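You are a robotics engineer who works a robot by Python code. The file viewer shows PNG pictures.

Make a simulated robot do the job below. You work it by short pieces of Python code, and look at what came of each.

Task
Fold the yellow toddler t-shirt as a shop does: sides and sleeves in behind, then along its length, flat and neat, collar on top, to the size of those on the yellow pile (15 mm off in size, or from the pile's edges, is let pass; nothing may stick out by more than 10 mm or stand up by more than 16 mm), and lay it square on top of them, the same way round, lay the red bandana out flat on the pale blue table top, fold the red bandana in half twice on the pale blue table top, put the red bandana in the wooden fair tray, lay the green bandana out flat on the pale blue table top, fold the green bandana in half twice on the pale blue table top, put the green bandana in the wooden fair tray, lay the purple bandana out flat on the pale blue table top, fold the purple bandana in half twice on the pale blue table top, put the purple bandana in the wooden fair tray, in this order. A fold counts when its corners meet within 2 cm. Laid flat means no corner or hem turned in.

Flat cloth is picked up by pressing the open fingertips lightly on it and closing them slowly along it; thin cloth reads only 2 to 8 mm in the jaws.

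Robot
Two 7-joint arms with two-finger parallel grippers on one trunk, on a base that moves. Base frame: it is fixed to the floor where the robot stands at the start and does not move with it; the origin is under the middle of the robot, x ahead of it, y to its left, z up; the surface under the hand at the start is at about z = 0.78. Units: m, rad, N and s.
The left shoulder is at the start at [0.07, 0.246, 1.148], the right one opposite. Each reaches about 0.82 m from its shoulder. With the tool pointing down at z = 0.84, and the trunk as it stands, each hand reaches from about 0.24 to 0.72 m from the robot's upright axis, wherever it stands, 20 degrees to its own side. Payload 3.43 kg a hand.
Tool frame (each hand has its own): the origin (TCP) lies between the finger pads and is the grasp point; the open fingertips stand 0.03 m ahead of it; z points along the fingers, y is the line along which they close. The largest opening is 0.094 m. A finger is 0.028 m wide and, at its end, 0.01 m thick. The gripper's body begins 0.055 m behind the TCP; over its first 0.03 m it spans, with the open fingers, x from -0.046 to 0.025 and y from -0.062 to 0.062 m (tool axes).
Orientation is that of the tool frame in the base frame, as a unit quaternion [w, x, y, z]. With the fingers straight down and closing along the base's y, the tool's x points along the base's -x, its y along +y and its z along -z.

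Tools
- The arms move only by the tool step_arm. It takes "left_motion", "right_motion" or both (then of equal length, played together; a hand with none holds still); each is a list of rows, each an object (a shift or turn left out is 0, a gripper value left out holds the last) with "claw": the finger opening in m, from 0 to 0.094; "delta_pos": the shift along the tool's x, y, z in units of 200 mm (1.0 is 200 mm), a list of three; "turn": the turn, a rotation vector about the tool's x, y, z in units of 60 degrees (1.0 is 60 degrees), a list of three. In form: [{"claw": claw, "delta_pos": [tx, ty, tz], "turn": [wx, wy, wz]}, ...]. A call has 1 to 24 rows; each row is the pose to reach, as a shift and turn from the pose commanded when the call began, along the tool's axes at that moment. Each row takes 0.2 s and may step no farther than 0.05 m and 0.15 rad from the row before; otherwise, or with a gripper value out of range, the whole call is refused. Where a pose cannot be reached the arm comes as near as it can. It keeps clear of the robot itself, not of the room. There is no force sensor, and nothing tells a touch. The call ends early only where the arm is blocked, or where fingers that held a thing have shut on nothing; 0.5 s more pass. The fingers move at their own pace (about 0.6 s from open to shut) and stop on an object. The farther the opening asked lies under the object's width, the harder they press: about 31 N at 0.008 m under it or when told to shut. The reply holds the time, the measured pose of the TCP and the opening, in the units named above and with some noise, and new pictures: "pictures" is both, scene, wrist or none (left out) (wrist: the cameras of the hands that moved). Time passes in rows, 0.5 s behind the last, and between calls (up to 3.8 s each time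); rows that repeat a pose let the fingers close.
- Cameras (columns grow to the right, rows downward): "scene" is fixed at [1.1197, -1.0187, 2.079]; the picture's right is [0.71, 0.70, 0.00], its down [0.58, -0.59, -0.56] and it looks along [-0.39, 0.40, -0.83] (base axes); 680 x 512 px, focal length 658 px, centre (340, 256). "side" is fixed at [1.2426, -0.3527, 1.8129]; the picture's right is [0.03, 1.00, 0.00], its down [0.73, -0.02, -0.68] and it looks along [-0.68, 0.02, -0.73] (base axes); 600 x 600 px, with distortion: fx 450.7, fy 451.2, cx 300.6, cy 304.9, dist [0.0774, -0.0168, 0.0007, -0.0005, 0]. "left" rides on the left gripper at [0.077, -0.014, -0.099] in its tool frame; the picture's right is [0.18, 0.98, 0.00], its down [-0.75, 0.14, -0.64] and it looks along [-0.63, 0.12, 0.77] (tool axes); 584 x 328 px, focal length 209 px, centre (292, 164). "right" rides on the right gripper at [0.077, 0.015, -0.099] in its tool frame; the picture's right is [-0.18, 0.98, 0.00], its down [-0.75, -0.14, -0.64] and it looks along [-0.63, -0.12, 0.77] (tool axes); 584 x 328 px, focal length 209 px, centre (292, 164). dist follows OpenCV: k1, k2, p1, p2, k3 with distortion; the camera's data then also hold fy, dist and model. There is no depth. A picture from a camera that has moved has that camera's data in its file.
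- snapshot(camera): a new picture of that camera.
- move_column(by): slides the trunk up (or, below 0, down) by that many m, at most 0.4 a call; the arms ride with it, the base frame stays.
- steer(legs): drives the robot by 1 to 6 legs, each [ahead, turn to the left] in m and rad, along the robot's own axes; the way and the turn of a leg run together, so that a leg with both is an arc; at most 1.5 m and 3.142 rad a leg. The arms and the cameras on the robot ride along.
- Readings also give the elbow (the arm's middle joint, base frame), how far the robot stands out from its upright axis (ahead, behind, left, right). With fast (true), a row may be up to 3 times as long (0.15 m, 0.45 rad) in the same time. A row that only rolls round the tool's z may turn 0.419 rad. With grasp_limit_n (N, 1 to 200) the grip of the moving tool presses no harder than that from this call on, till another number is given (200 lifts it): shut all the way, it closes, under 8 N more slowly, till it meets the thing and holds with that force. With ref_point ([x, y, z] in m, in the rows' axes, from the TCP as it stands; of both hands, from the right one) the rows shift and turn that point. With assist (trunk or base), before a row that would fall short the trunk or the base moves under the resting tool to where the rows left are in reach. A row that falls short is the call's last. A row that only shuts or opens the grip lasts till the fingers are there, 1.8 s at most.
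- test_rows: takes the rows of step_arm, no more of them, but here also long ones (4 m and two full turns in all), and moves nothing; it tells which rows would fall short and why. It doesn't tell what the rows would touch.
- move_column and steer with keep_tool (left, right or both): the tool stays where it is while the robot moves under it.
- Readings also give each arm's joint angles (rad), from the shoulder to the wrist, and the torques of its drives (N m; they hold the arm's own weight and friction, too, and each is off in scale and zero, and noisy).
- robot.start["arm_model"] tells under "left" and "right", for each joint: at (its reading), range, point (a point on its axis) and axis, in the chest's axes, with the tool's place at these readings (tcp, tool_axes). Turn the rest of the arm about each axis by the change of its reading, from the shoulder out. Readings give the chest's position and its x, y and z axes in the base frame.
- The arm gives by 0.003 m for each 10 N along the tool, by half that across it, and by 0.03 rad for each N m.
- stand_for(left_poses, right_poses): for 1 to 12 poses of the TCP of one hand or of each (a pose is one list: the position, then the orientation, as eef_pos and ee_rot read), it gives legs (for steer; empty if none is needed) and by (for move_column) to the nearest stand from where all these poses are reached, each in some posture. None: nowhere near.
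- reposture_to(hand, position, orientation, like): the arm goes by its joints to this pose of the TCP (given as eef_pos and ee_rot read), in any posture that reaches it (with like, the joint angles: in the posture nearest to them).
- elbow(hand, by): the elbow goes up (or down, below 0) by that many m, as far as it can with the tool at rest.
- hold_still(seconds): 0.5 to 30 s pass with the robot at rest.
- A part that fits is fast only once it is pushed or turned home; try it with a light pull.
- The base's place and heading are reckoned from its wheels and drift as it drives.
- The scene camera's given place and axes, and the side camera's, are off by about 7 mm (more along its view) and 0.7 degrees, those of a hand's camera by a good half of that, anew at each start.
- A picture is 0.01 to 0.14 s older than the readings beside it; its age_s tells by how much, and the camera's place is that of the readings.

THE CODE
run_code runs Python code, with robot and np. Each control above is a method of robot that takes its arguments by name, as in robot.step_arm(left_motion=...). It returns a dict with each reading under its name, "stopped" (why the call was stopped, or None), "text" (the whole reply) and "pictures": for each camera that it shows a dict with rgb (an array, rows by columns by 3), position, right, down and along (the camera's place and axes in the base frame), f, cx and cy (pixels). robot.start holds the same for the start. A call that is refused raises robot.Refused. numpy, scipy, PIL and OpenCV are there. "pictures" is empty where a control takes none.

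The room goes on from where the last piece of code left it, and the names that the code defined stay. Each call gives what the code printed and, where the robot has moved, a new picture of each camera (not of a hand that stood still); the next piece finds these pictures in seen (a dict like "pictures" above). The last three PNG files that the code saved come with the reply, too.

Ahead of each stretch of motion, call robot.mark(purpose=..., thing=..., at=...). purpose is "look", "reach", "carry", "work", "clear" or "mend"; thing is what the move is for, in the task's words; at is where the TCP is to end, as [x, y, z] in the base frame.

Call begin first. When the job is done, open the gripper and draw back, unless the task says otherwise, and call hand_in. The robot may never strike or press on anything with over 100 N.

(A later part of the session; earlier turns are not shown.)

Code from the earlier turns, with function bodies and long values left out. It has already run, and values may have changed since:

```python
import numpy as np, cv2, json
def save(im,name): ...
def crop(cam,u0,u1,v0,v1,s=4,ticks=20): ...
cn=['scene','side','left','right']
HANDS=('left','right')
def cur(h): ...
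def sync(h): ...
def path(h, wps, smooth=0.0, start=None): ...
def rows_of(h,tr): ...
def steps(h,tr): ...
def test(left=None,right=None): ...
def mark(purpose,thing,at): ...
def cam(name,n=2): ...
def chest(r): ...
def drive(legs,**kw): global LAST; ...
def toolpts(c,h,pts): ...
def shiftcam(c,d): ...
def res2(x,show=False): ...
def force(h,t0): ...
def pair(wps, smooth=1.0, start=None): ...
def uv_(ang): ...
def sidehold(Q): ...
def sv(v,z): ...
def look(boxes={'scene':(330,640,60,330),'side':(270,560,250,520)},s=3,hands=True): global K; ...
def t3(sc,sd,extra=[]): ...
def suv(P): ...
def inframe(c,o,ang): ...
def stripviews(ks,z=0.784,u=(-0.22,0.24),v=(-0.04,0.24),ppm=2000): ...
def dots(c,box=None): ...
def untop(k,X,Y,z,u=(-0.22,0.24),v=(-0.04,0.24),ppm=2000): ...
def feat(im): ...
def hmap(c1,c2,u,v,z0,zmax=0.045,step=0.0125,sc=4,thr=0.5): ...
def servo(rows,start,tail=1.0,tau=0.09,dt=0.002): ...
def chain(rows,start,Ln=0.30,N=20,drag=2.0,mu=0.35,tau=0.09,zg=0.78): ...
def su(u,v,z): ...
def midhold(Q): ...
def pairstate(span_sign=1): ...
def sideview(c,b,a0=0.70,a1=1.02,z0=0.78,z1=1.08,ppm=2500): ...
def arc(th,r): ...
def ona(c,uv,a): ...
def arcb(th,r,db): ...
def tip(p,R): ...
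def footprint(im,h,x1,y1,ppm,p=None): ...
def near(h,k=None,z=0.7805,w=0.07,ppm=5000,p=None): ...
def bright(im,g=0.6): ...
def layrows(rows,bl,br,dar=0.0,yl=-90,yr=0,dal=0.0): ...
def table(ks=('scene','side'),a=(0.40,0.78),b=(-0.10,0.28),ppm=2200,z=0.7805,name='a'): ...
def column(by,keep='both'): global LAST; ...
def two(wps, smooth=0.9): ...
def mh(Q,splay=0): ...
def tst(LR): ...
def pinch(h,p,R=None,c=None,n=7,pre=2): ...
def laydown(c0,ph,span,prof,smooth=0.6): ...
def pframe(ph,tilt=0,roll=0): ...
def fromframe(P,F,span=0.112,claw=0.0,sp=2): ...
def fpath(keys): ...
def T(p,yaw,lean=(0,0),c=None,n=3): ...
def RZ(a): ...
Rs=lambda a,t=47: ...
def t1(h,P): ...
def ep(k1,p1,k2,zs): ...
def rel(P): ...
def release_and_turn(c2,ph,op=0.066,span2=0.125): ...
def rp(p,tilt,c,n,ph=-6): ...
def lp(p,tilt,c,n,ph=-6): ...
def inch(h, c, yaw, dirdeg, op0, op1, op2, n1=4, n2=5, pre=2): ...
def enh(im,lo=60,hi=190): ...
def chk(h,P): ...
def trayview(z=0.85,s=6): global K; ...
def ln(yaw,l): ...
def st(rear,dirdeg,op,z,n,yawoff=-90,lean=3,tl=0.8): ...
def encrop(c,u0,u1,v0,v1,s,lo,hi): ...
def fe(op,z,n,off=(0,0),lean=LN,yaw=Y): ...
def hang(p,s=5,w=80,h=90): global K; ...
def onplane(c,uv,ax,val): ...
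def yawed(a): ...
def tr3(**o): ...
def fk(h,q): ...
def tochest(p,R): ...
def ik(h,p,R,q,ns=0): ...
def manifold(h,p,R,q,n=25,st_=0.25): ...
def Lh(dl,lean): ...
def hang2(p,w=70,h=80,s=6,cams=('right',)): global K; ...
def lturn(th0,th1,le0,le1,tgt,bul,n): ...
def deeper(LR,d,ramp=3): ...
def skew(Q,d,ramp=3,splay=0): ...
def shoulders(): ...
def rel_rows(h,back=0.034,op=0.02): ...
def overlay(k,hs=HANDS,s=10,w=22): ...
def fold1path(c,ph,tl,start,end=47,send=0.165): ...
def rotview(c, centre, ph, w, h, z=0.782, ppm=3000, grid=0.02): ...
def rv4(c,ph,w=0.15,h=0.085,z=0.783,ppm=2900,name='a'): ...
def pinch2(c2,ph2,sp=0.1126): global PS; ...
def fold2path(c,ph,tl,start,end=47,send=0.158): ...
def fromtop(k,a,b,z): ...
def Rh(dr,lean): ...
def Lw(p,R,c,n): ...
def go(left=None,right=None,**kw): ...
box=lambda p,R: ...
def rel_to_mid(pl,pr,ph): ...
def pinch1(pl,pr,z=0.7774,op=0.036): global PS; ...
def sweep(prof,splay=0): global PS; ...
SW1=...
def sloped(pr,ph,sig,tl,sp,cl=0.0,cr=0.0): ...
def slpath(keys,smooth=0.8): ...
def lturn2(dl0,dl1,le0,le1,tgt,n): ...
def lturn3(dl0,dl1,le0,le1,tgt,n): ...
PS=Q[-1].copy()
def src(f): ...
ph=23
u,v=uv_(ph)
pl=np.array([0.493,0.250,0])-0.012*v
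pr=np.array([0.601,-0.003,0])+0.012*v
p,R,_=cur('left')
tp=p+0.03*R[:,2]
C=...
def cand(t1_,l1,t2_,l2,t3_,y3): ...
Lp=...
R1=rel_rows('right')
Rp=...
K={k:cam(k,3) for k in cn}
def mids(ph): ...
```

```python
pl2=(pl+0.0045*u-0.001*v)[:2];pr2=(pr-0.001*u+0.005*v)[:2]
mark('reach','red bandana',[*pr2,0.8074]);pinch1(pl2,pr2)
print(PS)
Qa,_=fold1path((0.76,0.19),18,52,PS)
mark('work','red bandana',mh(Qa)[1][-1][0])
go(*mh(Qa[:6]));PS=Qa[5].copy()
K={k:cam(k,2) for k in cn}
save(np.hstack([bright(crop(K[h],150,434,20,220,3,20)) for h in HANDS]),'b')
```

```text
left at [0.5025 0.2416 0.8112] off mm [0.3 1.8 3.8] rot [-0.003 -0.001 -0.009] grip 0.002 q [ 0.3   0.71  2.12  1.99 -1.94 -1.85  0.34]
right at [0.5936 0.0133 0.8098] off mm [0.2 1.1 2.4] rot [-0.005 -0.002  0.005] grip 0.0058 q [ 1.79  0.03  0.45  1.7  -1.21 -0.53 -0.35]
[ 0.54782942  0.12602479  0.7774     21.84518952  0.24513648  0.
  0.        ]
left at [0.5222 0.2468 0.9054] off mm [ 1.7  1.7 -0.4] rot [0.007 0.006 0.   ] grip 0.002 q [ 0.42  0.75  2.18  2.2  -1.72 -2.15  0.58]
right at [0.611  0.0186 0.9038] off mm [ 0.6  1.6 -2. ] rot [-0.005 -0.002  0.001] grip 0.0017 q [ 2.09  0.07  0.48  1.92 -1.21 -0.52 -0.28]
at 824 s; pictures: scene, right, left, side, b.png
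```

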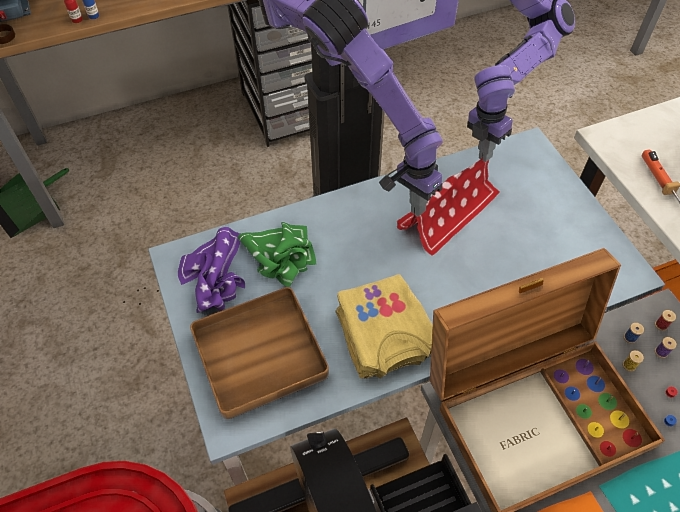

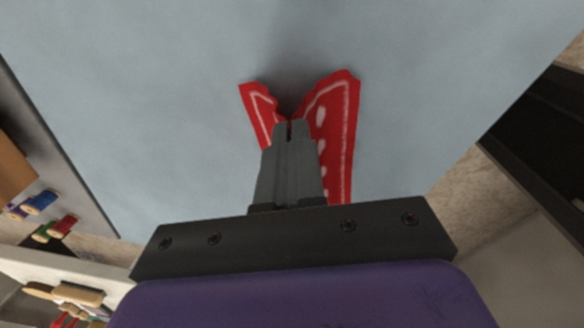

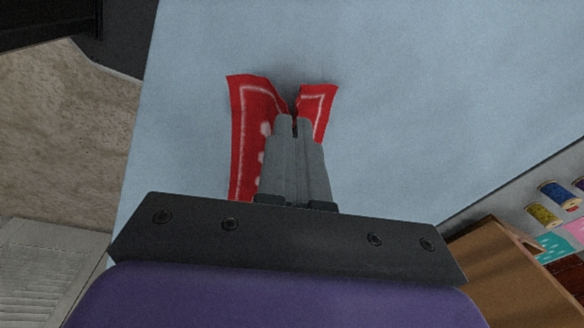

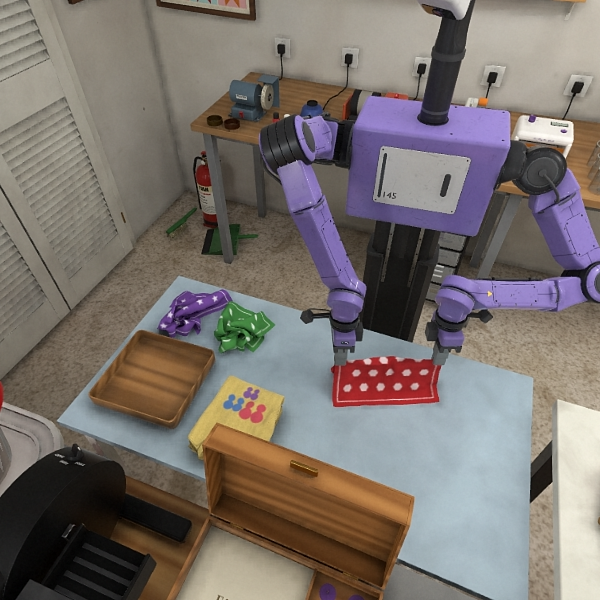

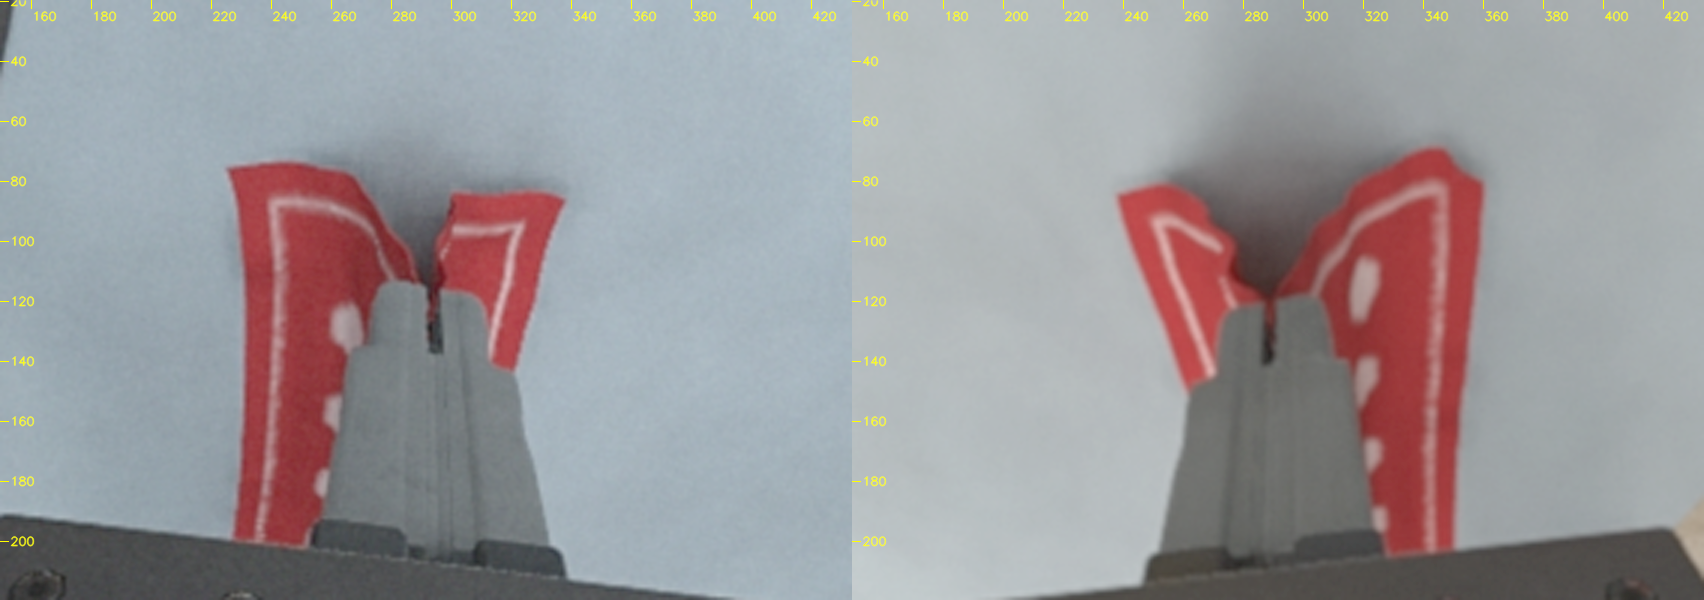

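```python
PS=Qa[-1].copy();Qb=sweep(SW1)
mark('work','red bandana',mh(Qb)[1][-1][0])
go(*mh(np.vstack([Qa[6:],Qb])));PS=Qb[-1].copy()
K={k:cam(k,3) for k in cn}
u,v=uv_(18);c2=PS[:2]+0.061*u[:2];print(PS,c2)
rv4(c2,18,w=0.16,h=0.095,ppm=2500)
```

```text
left at [0.5387 0.2493 0.8153] off mm [ 1.   2.6 -0.2] rot [ 0.009  0.002 -0.007] grip 0.002 q [ 0.76  0.72  1.3   2.02 -2.76 -1.82  0.98]
right at [0.6139 0.0144 0.8141] off mm [ 0.5  0.9 -1.4] rot [-0.004 -0.004  0.002] grip 0.002 q [ 1.51  0.29  0.55  1.92 -2.78 -1.28  1.17]
[ 0.59641828  0.13684908  0.795      18.          0.24513648 47.
  0.        ] [0.65443273 0.15569911]
at 828 s; pictures: scene, right, left, side, a.png
```

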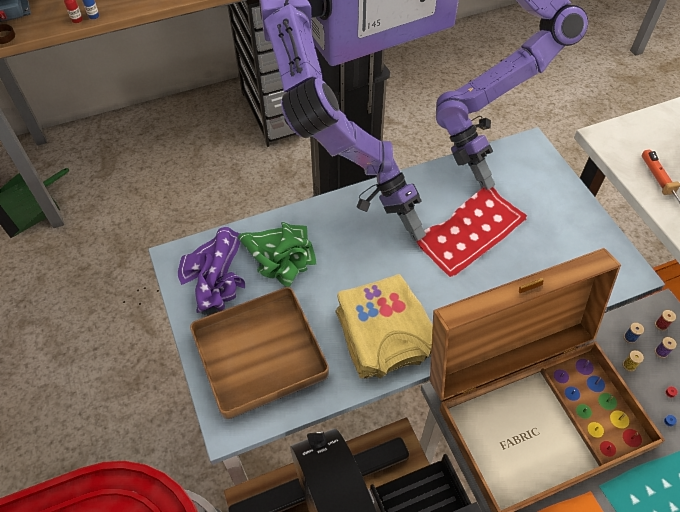

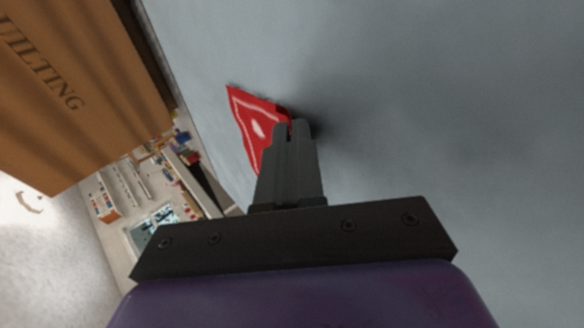

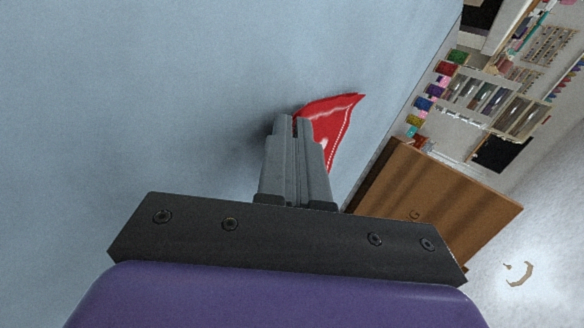

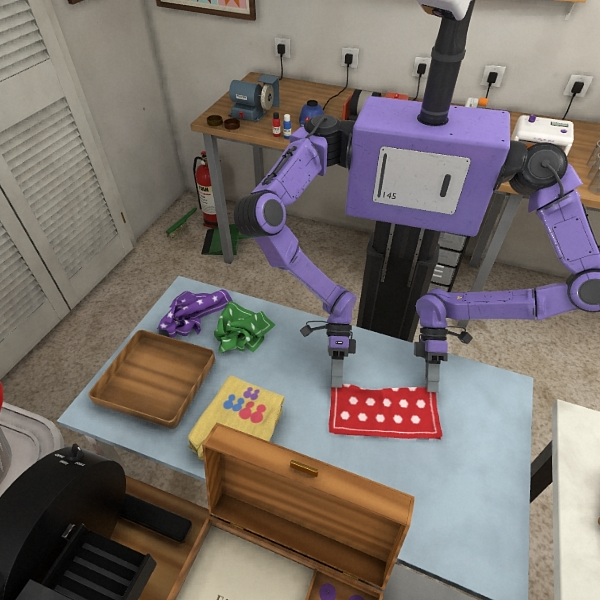

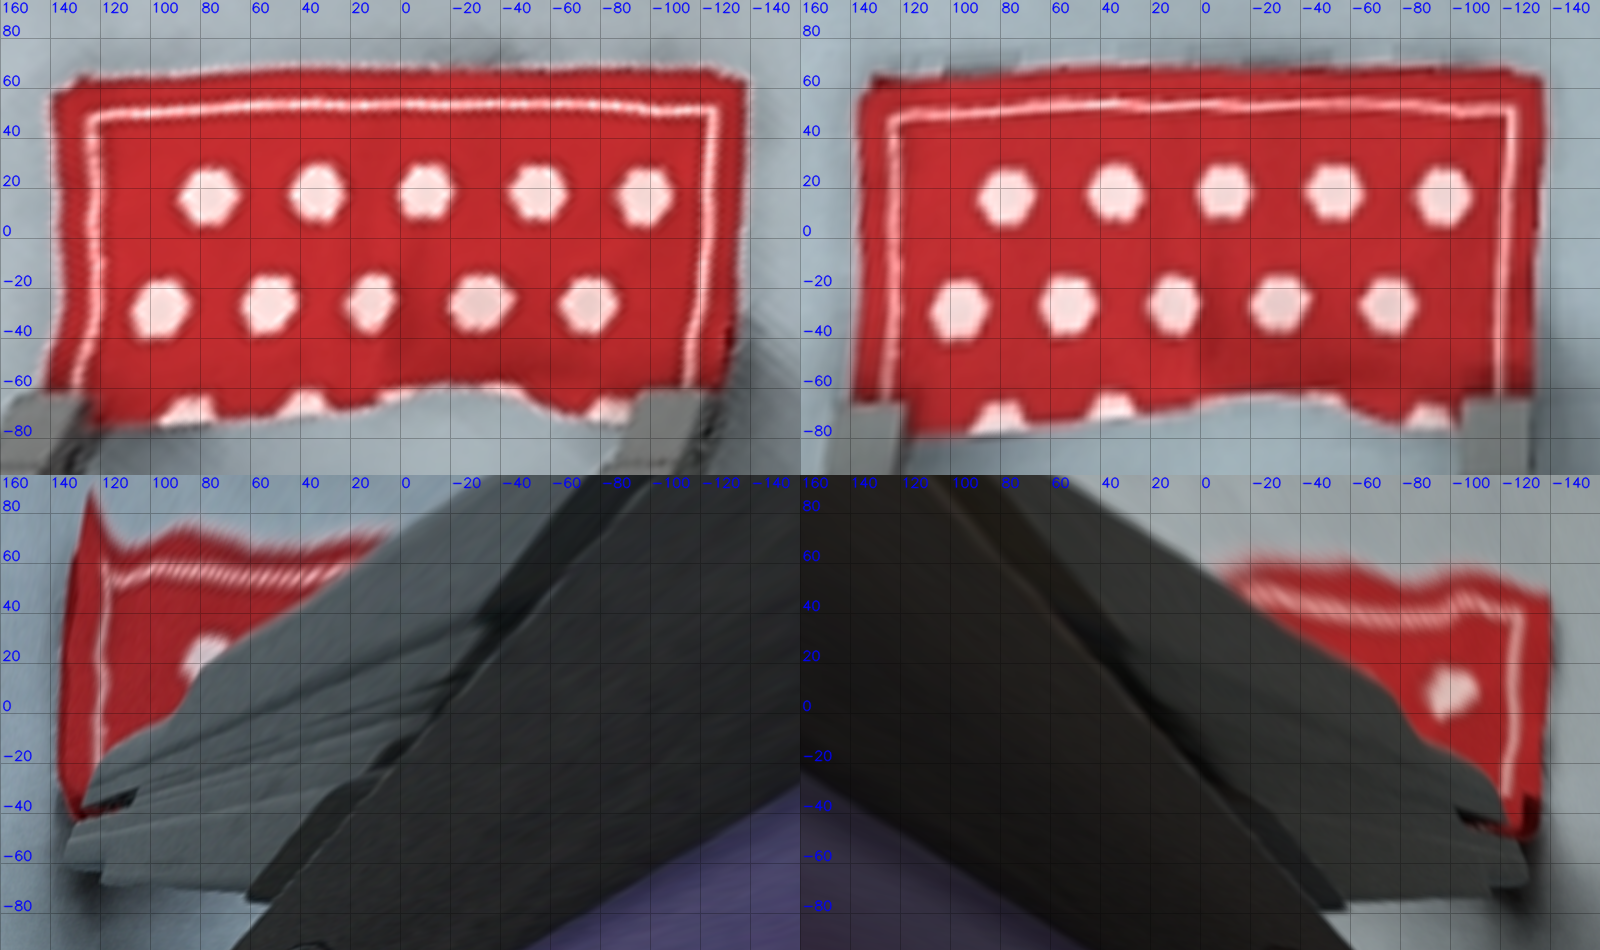

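```python
c2=PS[:2]+0.061*u[:2]+0.002*v[:2]
Q=release_and_turn(c2,18,op=0.042,span2=0.118)
Lp,Rp=mh(Q);print(chk('left',Lp),chk('right',Rp))
mark('reach','red bandana',Rp[-1][0]);go(Lp,Rp);PS=Q[-1,:7].copy()
K={k:cam(k,3) for k in cn}
rv4(c2,18,w=0.16,h=0.095,ppm=2500)
```

```text
[0.018 0.119] [0.014 0.119]
left at [0.7119 0.1779 0.8666] off mm [ 1.4  1.9 -1.4] rot [ 0.002  0.004 -0.004] grip 0.042 q [ 1.23  0.28  1.46  1.18 -1.34 -1.52 -1.52]
right at [0.5972 0.1404 0.8655] off mm [ 0.   1.2 -2.5] rot [-0.002 -0.004  0.   ] grip 0.0423 q [ 1.71 -0.05  0.8   1.52 -1.12 -0.95  1.46]
at 834 s; pictures: scene, right, left, side, a.png
```

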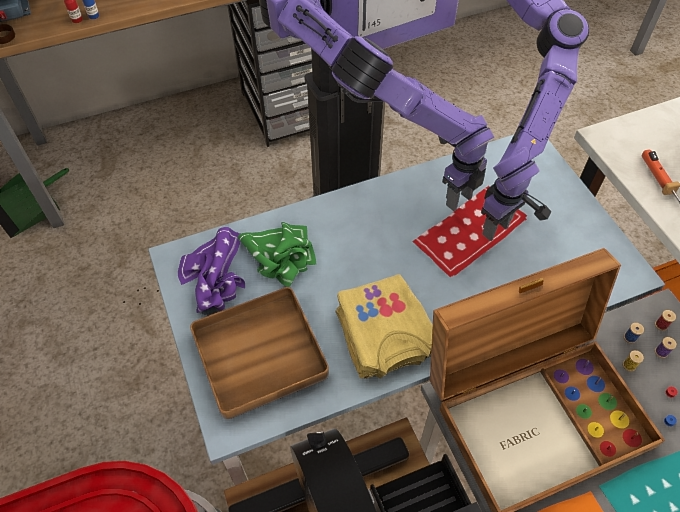

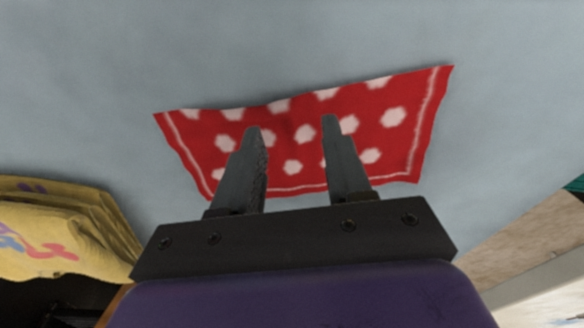

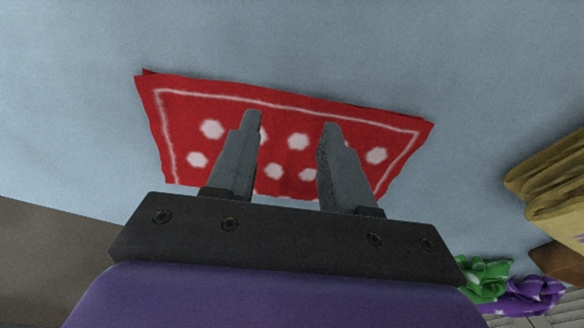

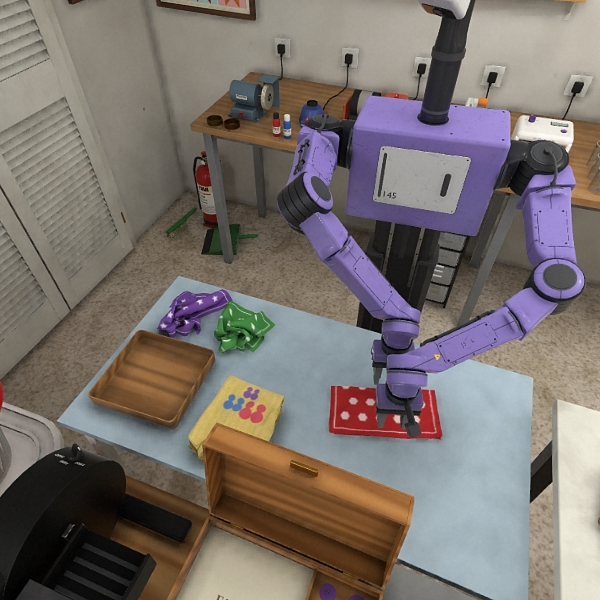

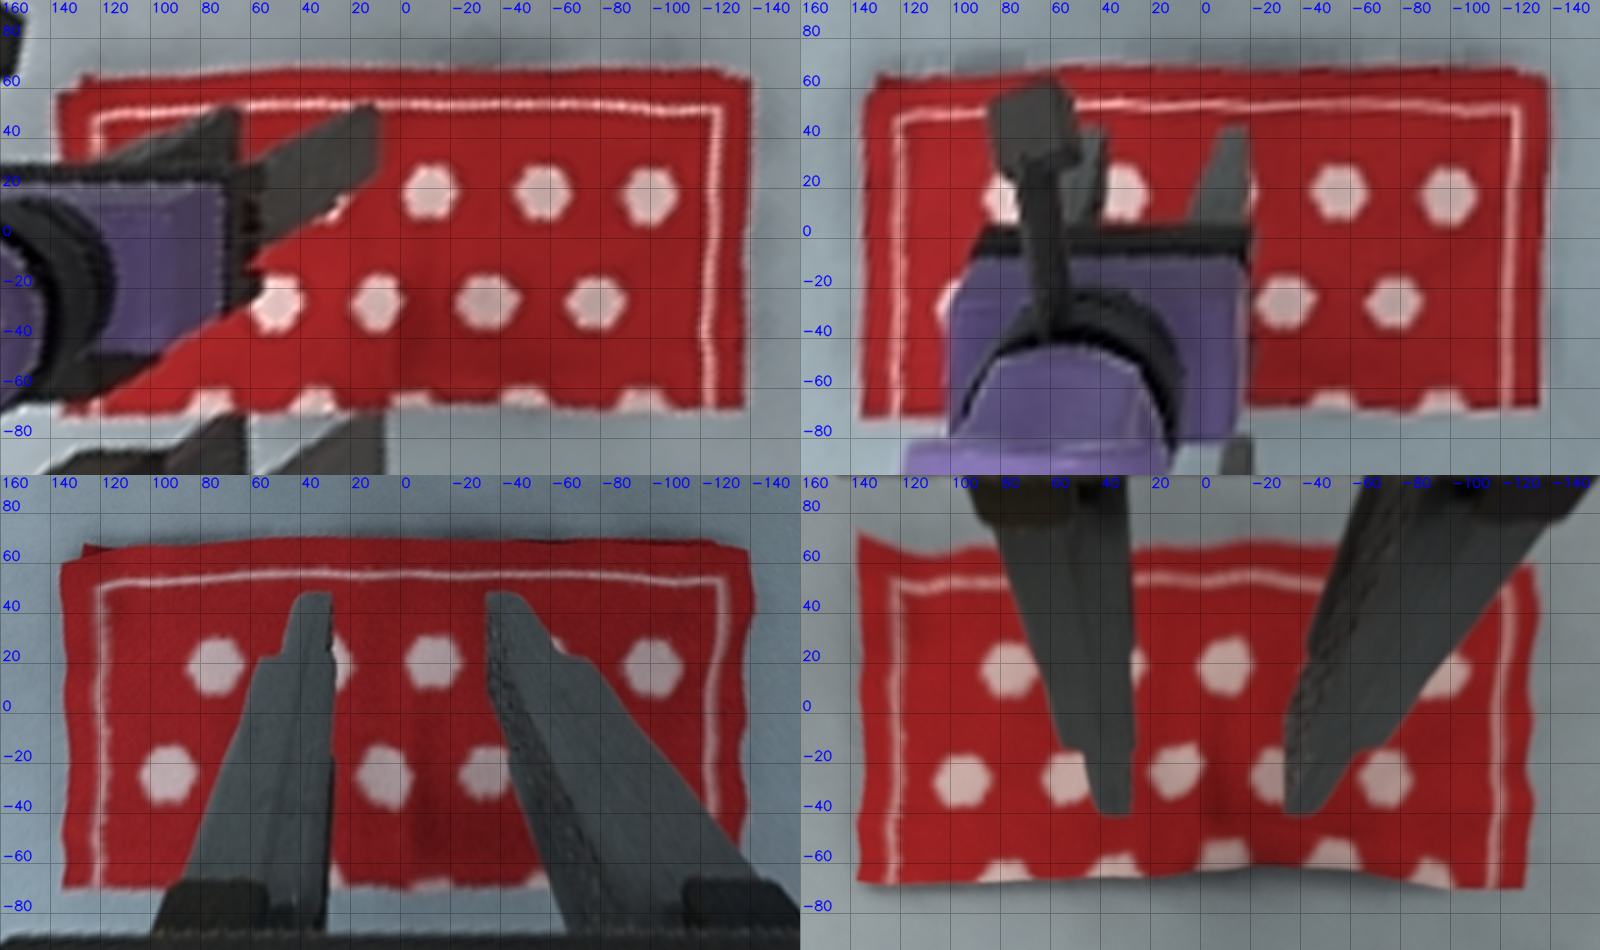

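```python
def pinch2(c2,ph2,sp=0.1126,op=0.042,z=0.7782):
    global PS
    Q=pair([((*c2,0.797),ph2,sp,0,op,2),((*c2,z),ph2,sp,0,op,3),((*c2,z),ph2,sp,0,op,1),((*c2,z),ph2,sp,0,0.0,9)],0)
    Lp,Rp=mh(Q,0.5);go(Lp,Rp);PS=Q[-1].copy()
mark('reach','red bandana',[*(c2-0.056*u[:2]),0.808])
pinch2(c2,-72)
def hc(name='b',s=4): save(np.hstack([bright(crop(K[h],190,394,40,200,s,20)) for h in HANDS]),name)
K={k:cam(k,2) for k in cn};hc()
```

```text
left at [0.7088 0.1754 0.8116] off mm [1.2 0.3 3.4] rot [ 0.002 -0.002 -0.008] grip 0.009 q [ 1.14  0.21  1.44  1.03 -1.43 -1.4  -1.61]
right at [0.5997 0.1422 0.8101] off mm [-0.3  2.1  1.9] rot [ 0.004 -0.004  0.002] grip 0.0043 q [ 1.56 -0.1   0.75  1.36 -1.15 -0.89  1.39]
at 844 s; pictures: scene, right, left, side, b.png
```

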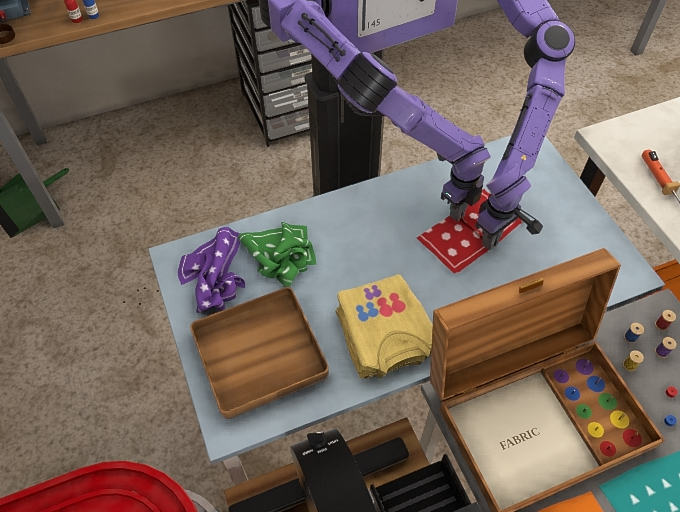

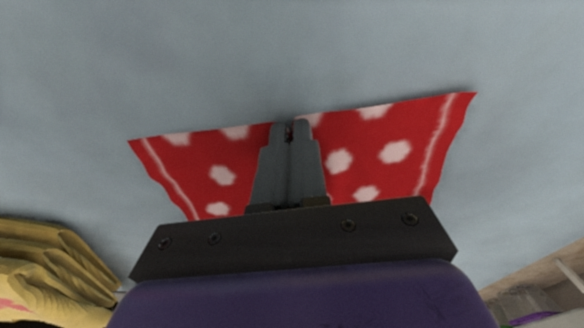

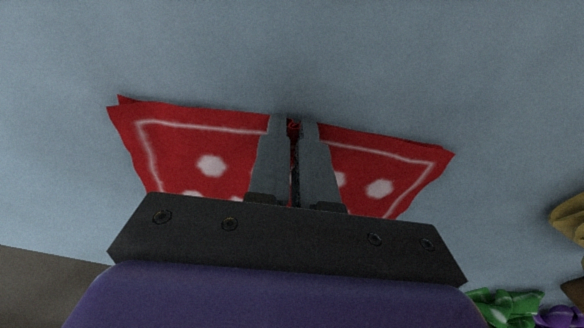

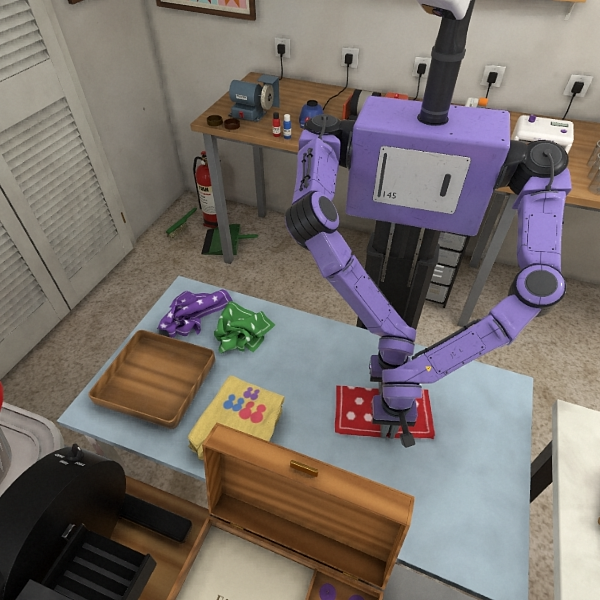

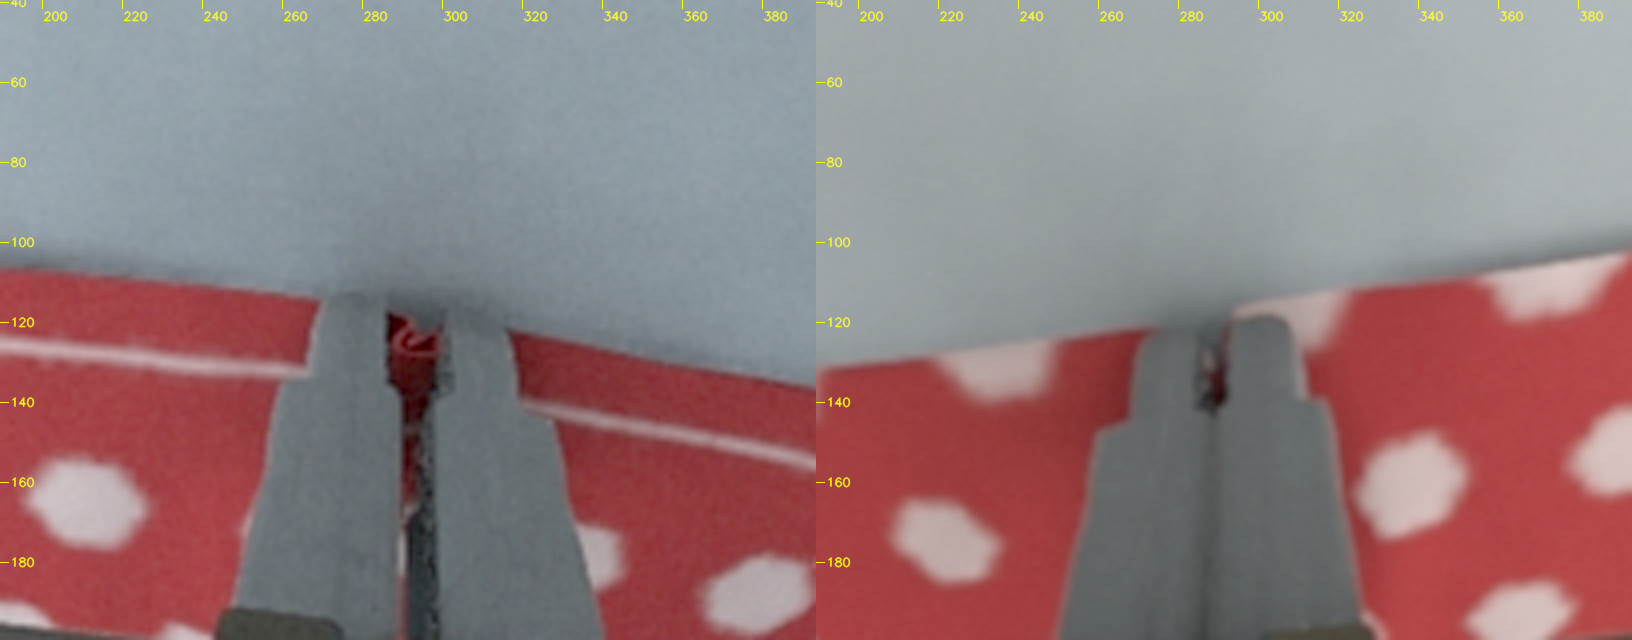

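```python
Q=pair([((*c2,0.7830),-72,0.1126,0,0.0,2),((*c2,0.7830),-72,0.1126,0,0.0,1)],0)
mark('work','red bandana',mh(Q,0.5)[1][-1][0]);go(*mh(Q,0.5));PS=Q[-1].copy()
K={k:cam(k,4) for k in cn};save(np.hstack([bright(crop(K[h],262,322,95,165,12,10)) for h in HANDS]),'b')
```

```text
left at [0.7083 0.1767 0.8121] off mm [ 0.7  1.7 -0.9] rot [ 0.006  0.006 -0.008] grip 0.009 q [ 1.15  0.22  1.44  1.04 -1.42 -1.41 -1.61]
right at [0.6007 0.1416 0.8107] off mm [ 0.7  1.5 -2.3] rot [-0.006  0.001  0.002] grip 0.0026 q [ 1.57 -0.1   0.75  1.36 -1.13 -0.9   1.39]
at 845 s; pictures: scene, side, b.png
```

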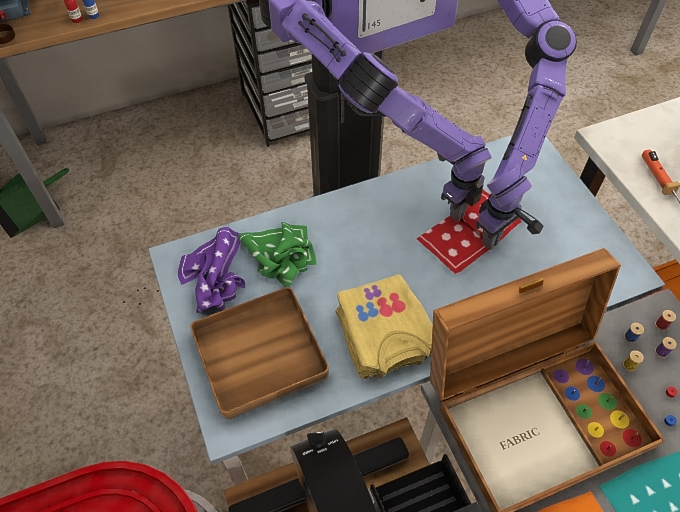

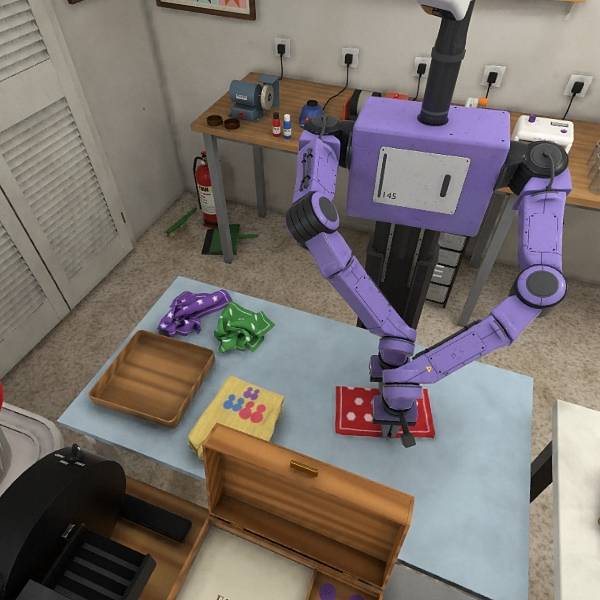

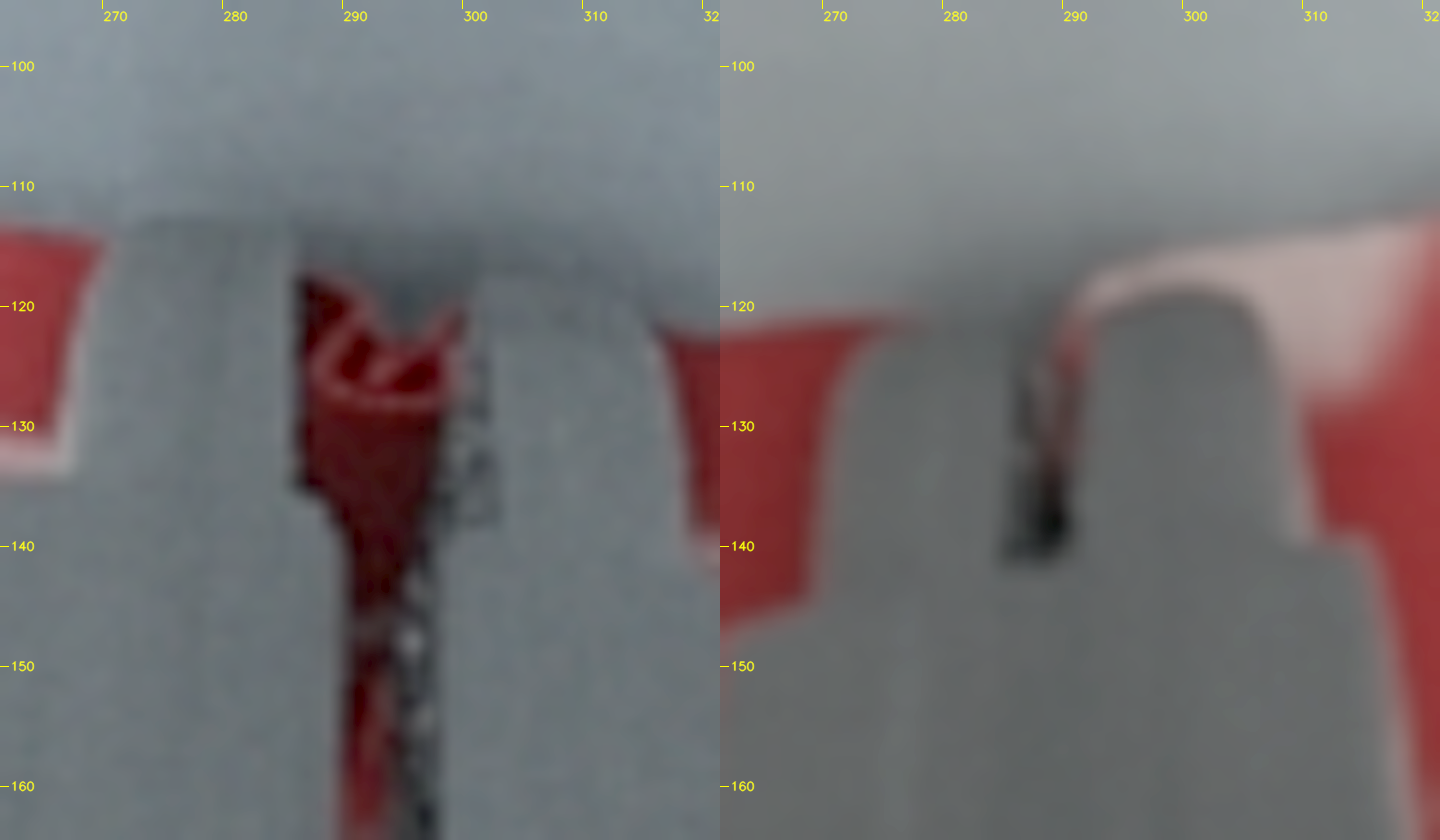

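```python
rv4(c2,18,w=0.16,h=0.095,z=0.7815,ppm=2500)
```

```text
at 845 s; pictures: a.png
```

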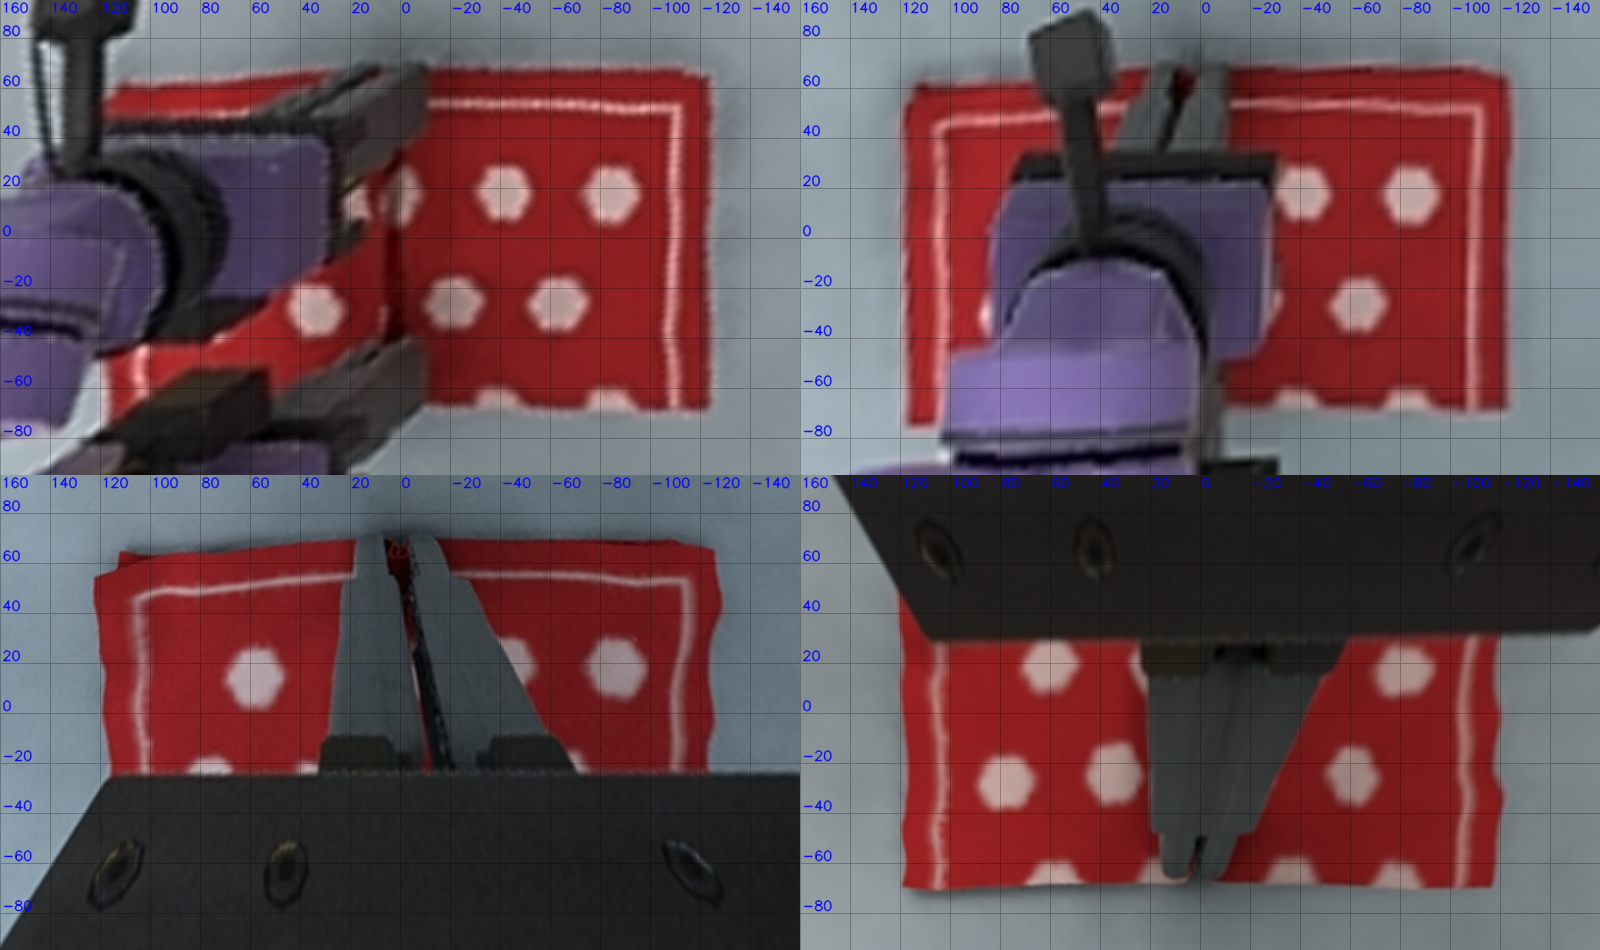

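```python
p,R,_=cur('left');p0=p.copy();p0[2]=0.8082
Lp=path('left',[(p0,R,0.009,2),(None,None,0.042,6),(None,None,0.042,1),(p0+[0,0,0.010],R,0.042,2),(p0+[0,0,0.010]-0.003*v,R,0.042,1)],0)
mark('mend','red bandana',Lp[-1][0]);go(Lp)
K={k:cam(k,4) for k in cn};rv4(c2,18,w=0.16,h=0.095,z=0.7825,ppm=2500);save(bright(crop(K['left'],222,362,85,175,10,10)),'b')
```

```text
left at [0.7097 0.174  0.8168] off mm [ 1.2  1.7 -1.4] rot [ 0.003  0.007 -0.008] grip 0.042 q [ 1.14  0.22  1.46  1.05 -1.43 -1.43 -1.6 ]
at 848 s; pictures: scene, left, side, a.png, b.png
```

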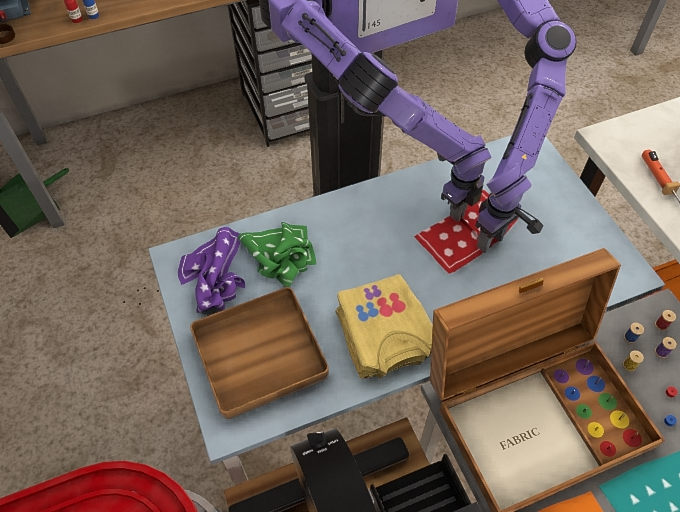

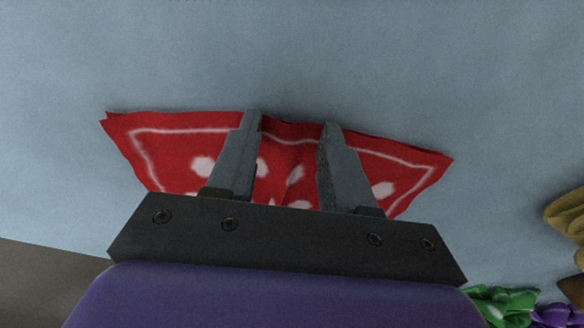

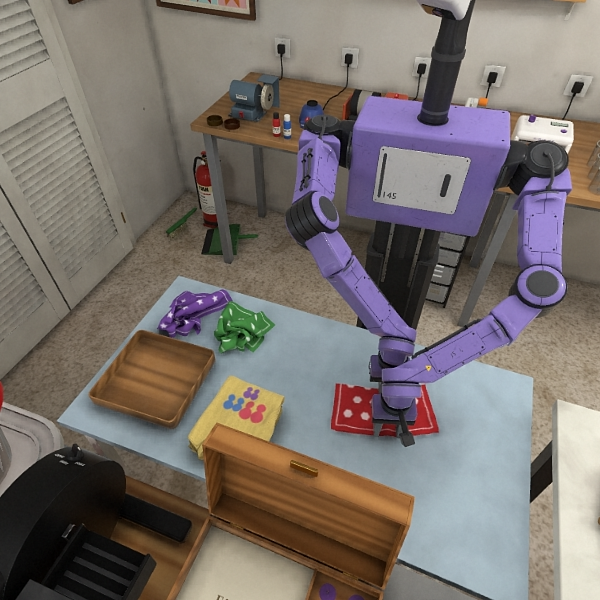

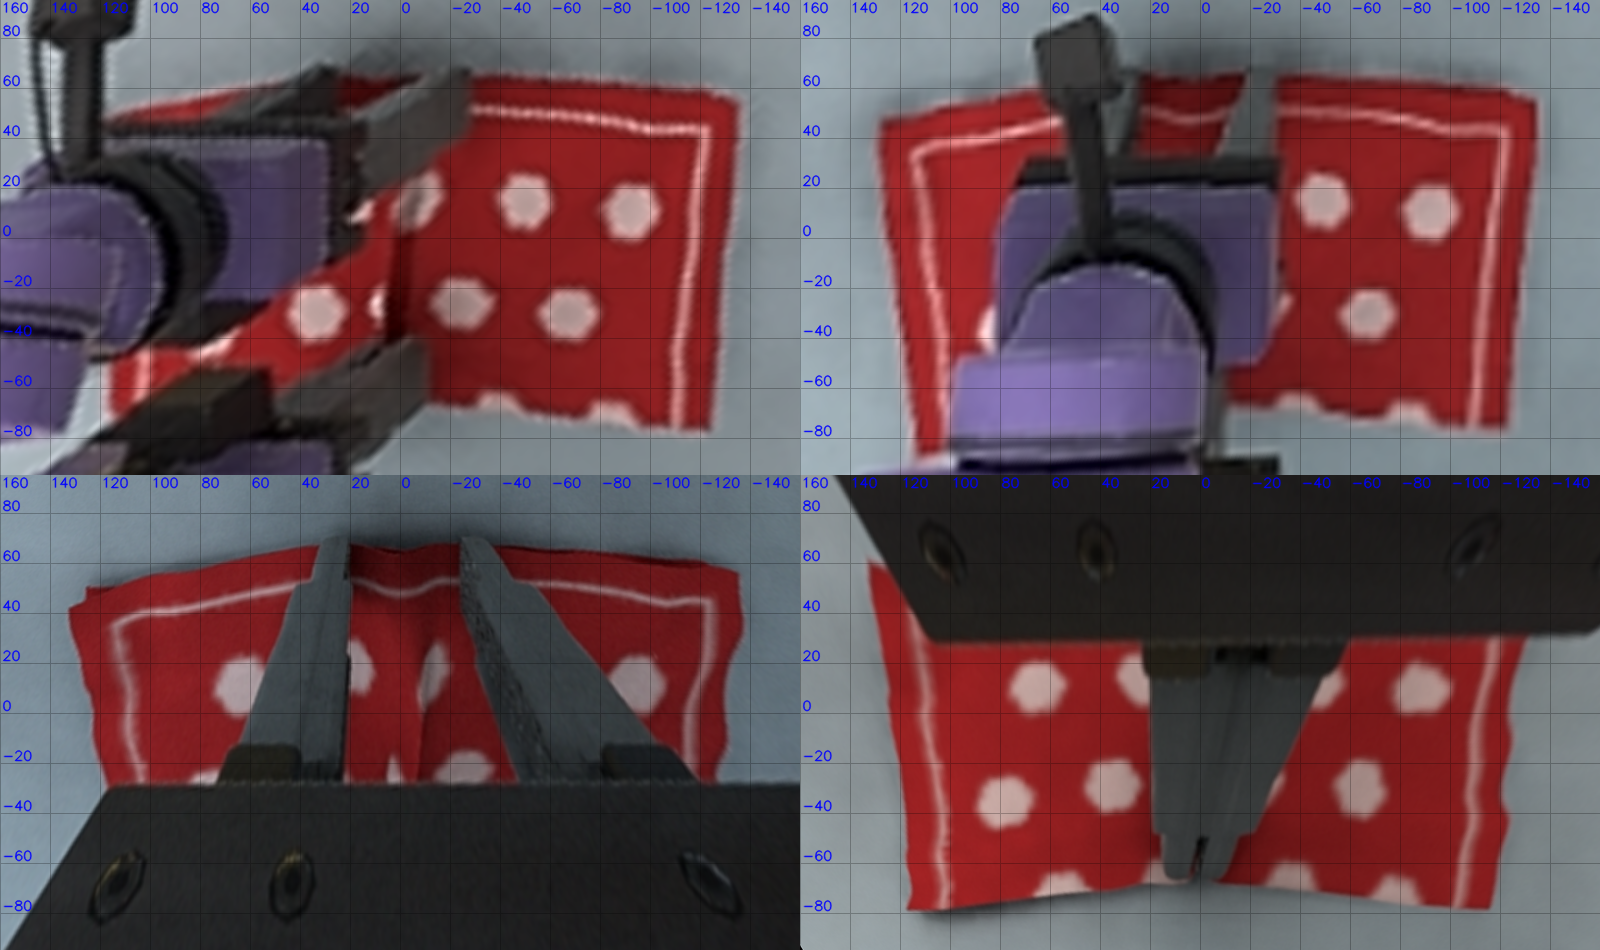

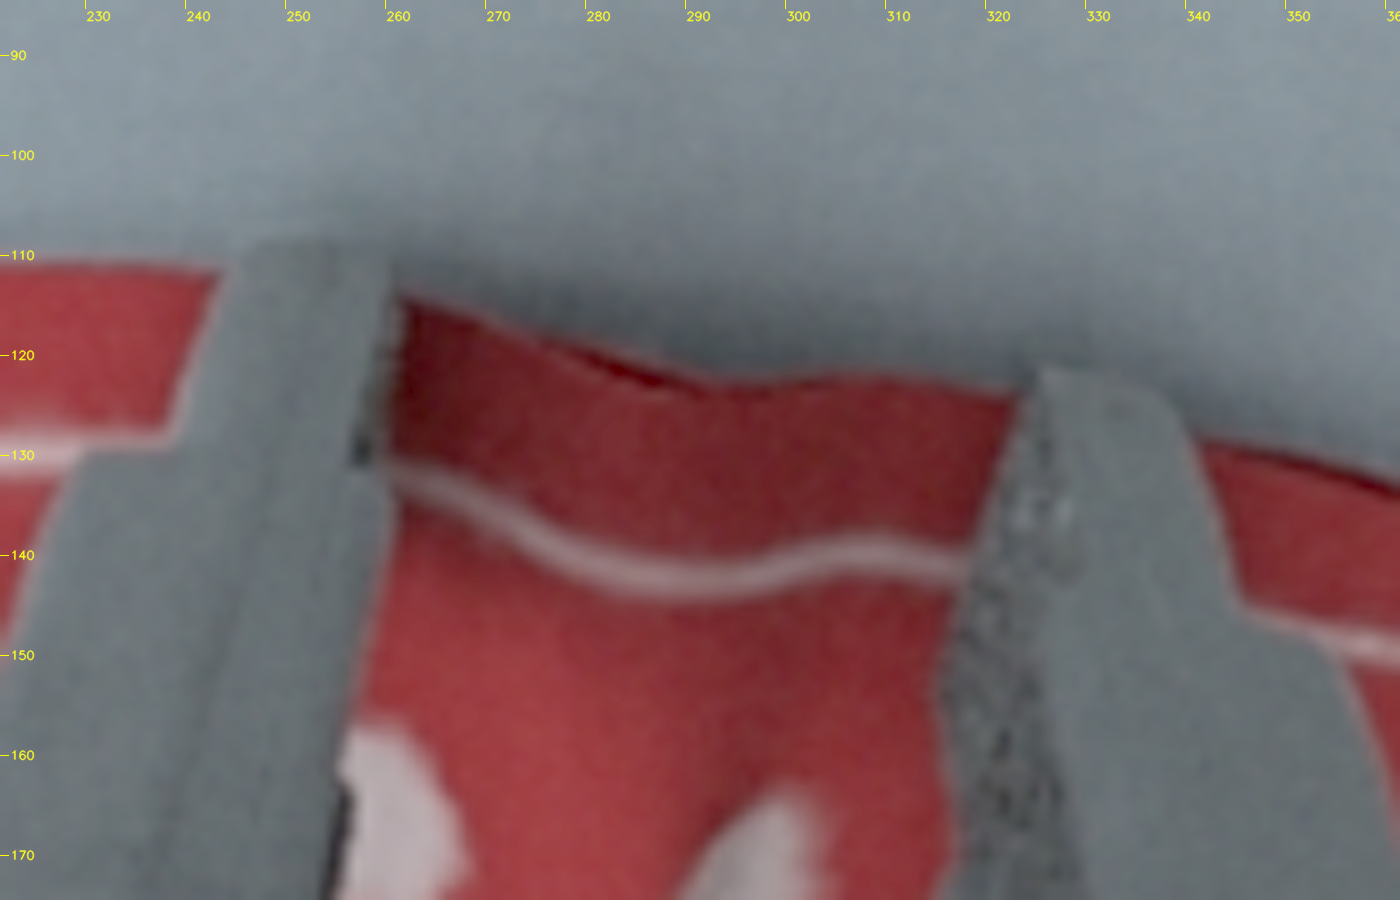

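```python
p,R,_=cur('left');p0=p.copy();p0[2]=0.8082;p0=p0-0.0005*v
Lp=path('left',[(p0,R,0.042,3),(None,None,0.042,1),(None,None,0.0,9),(None,None,0.0,1)],0)
mark('mend','red bandana',Lp[-1][0]);go(Lp)
def jaws(name='b'): save(np.hstack([bright(crop(K[h],262,322,95,165,12,10)) for h in HANDS]),name)
K={k:cam(k,4) for k in cn};jaws()
```

```text
left at [0.7105 0.1722 0.8116] off mm [1.8 0.5 3.4] rot [-0.002 -0.002 -0.006] grip 0.009 q [ 1.14  0.2   1.45  1.02 -1.44 -1.4  -1.62]
at 851 s; pictures: scene, left, side, b.png
```

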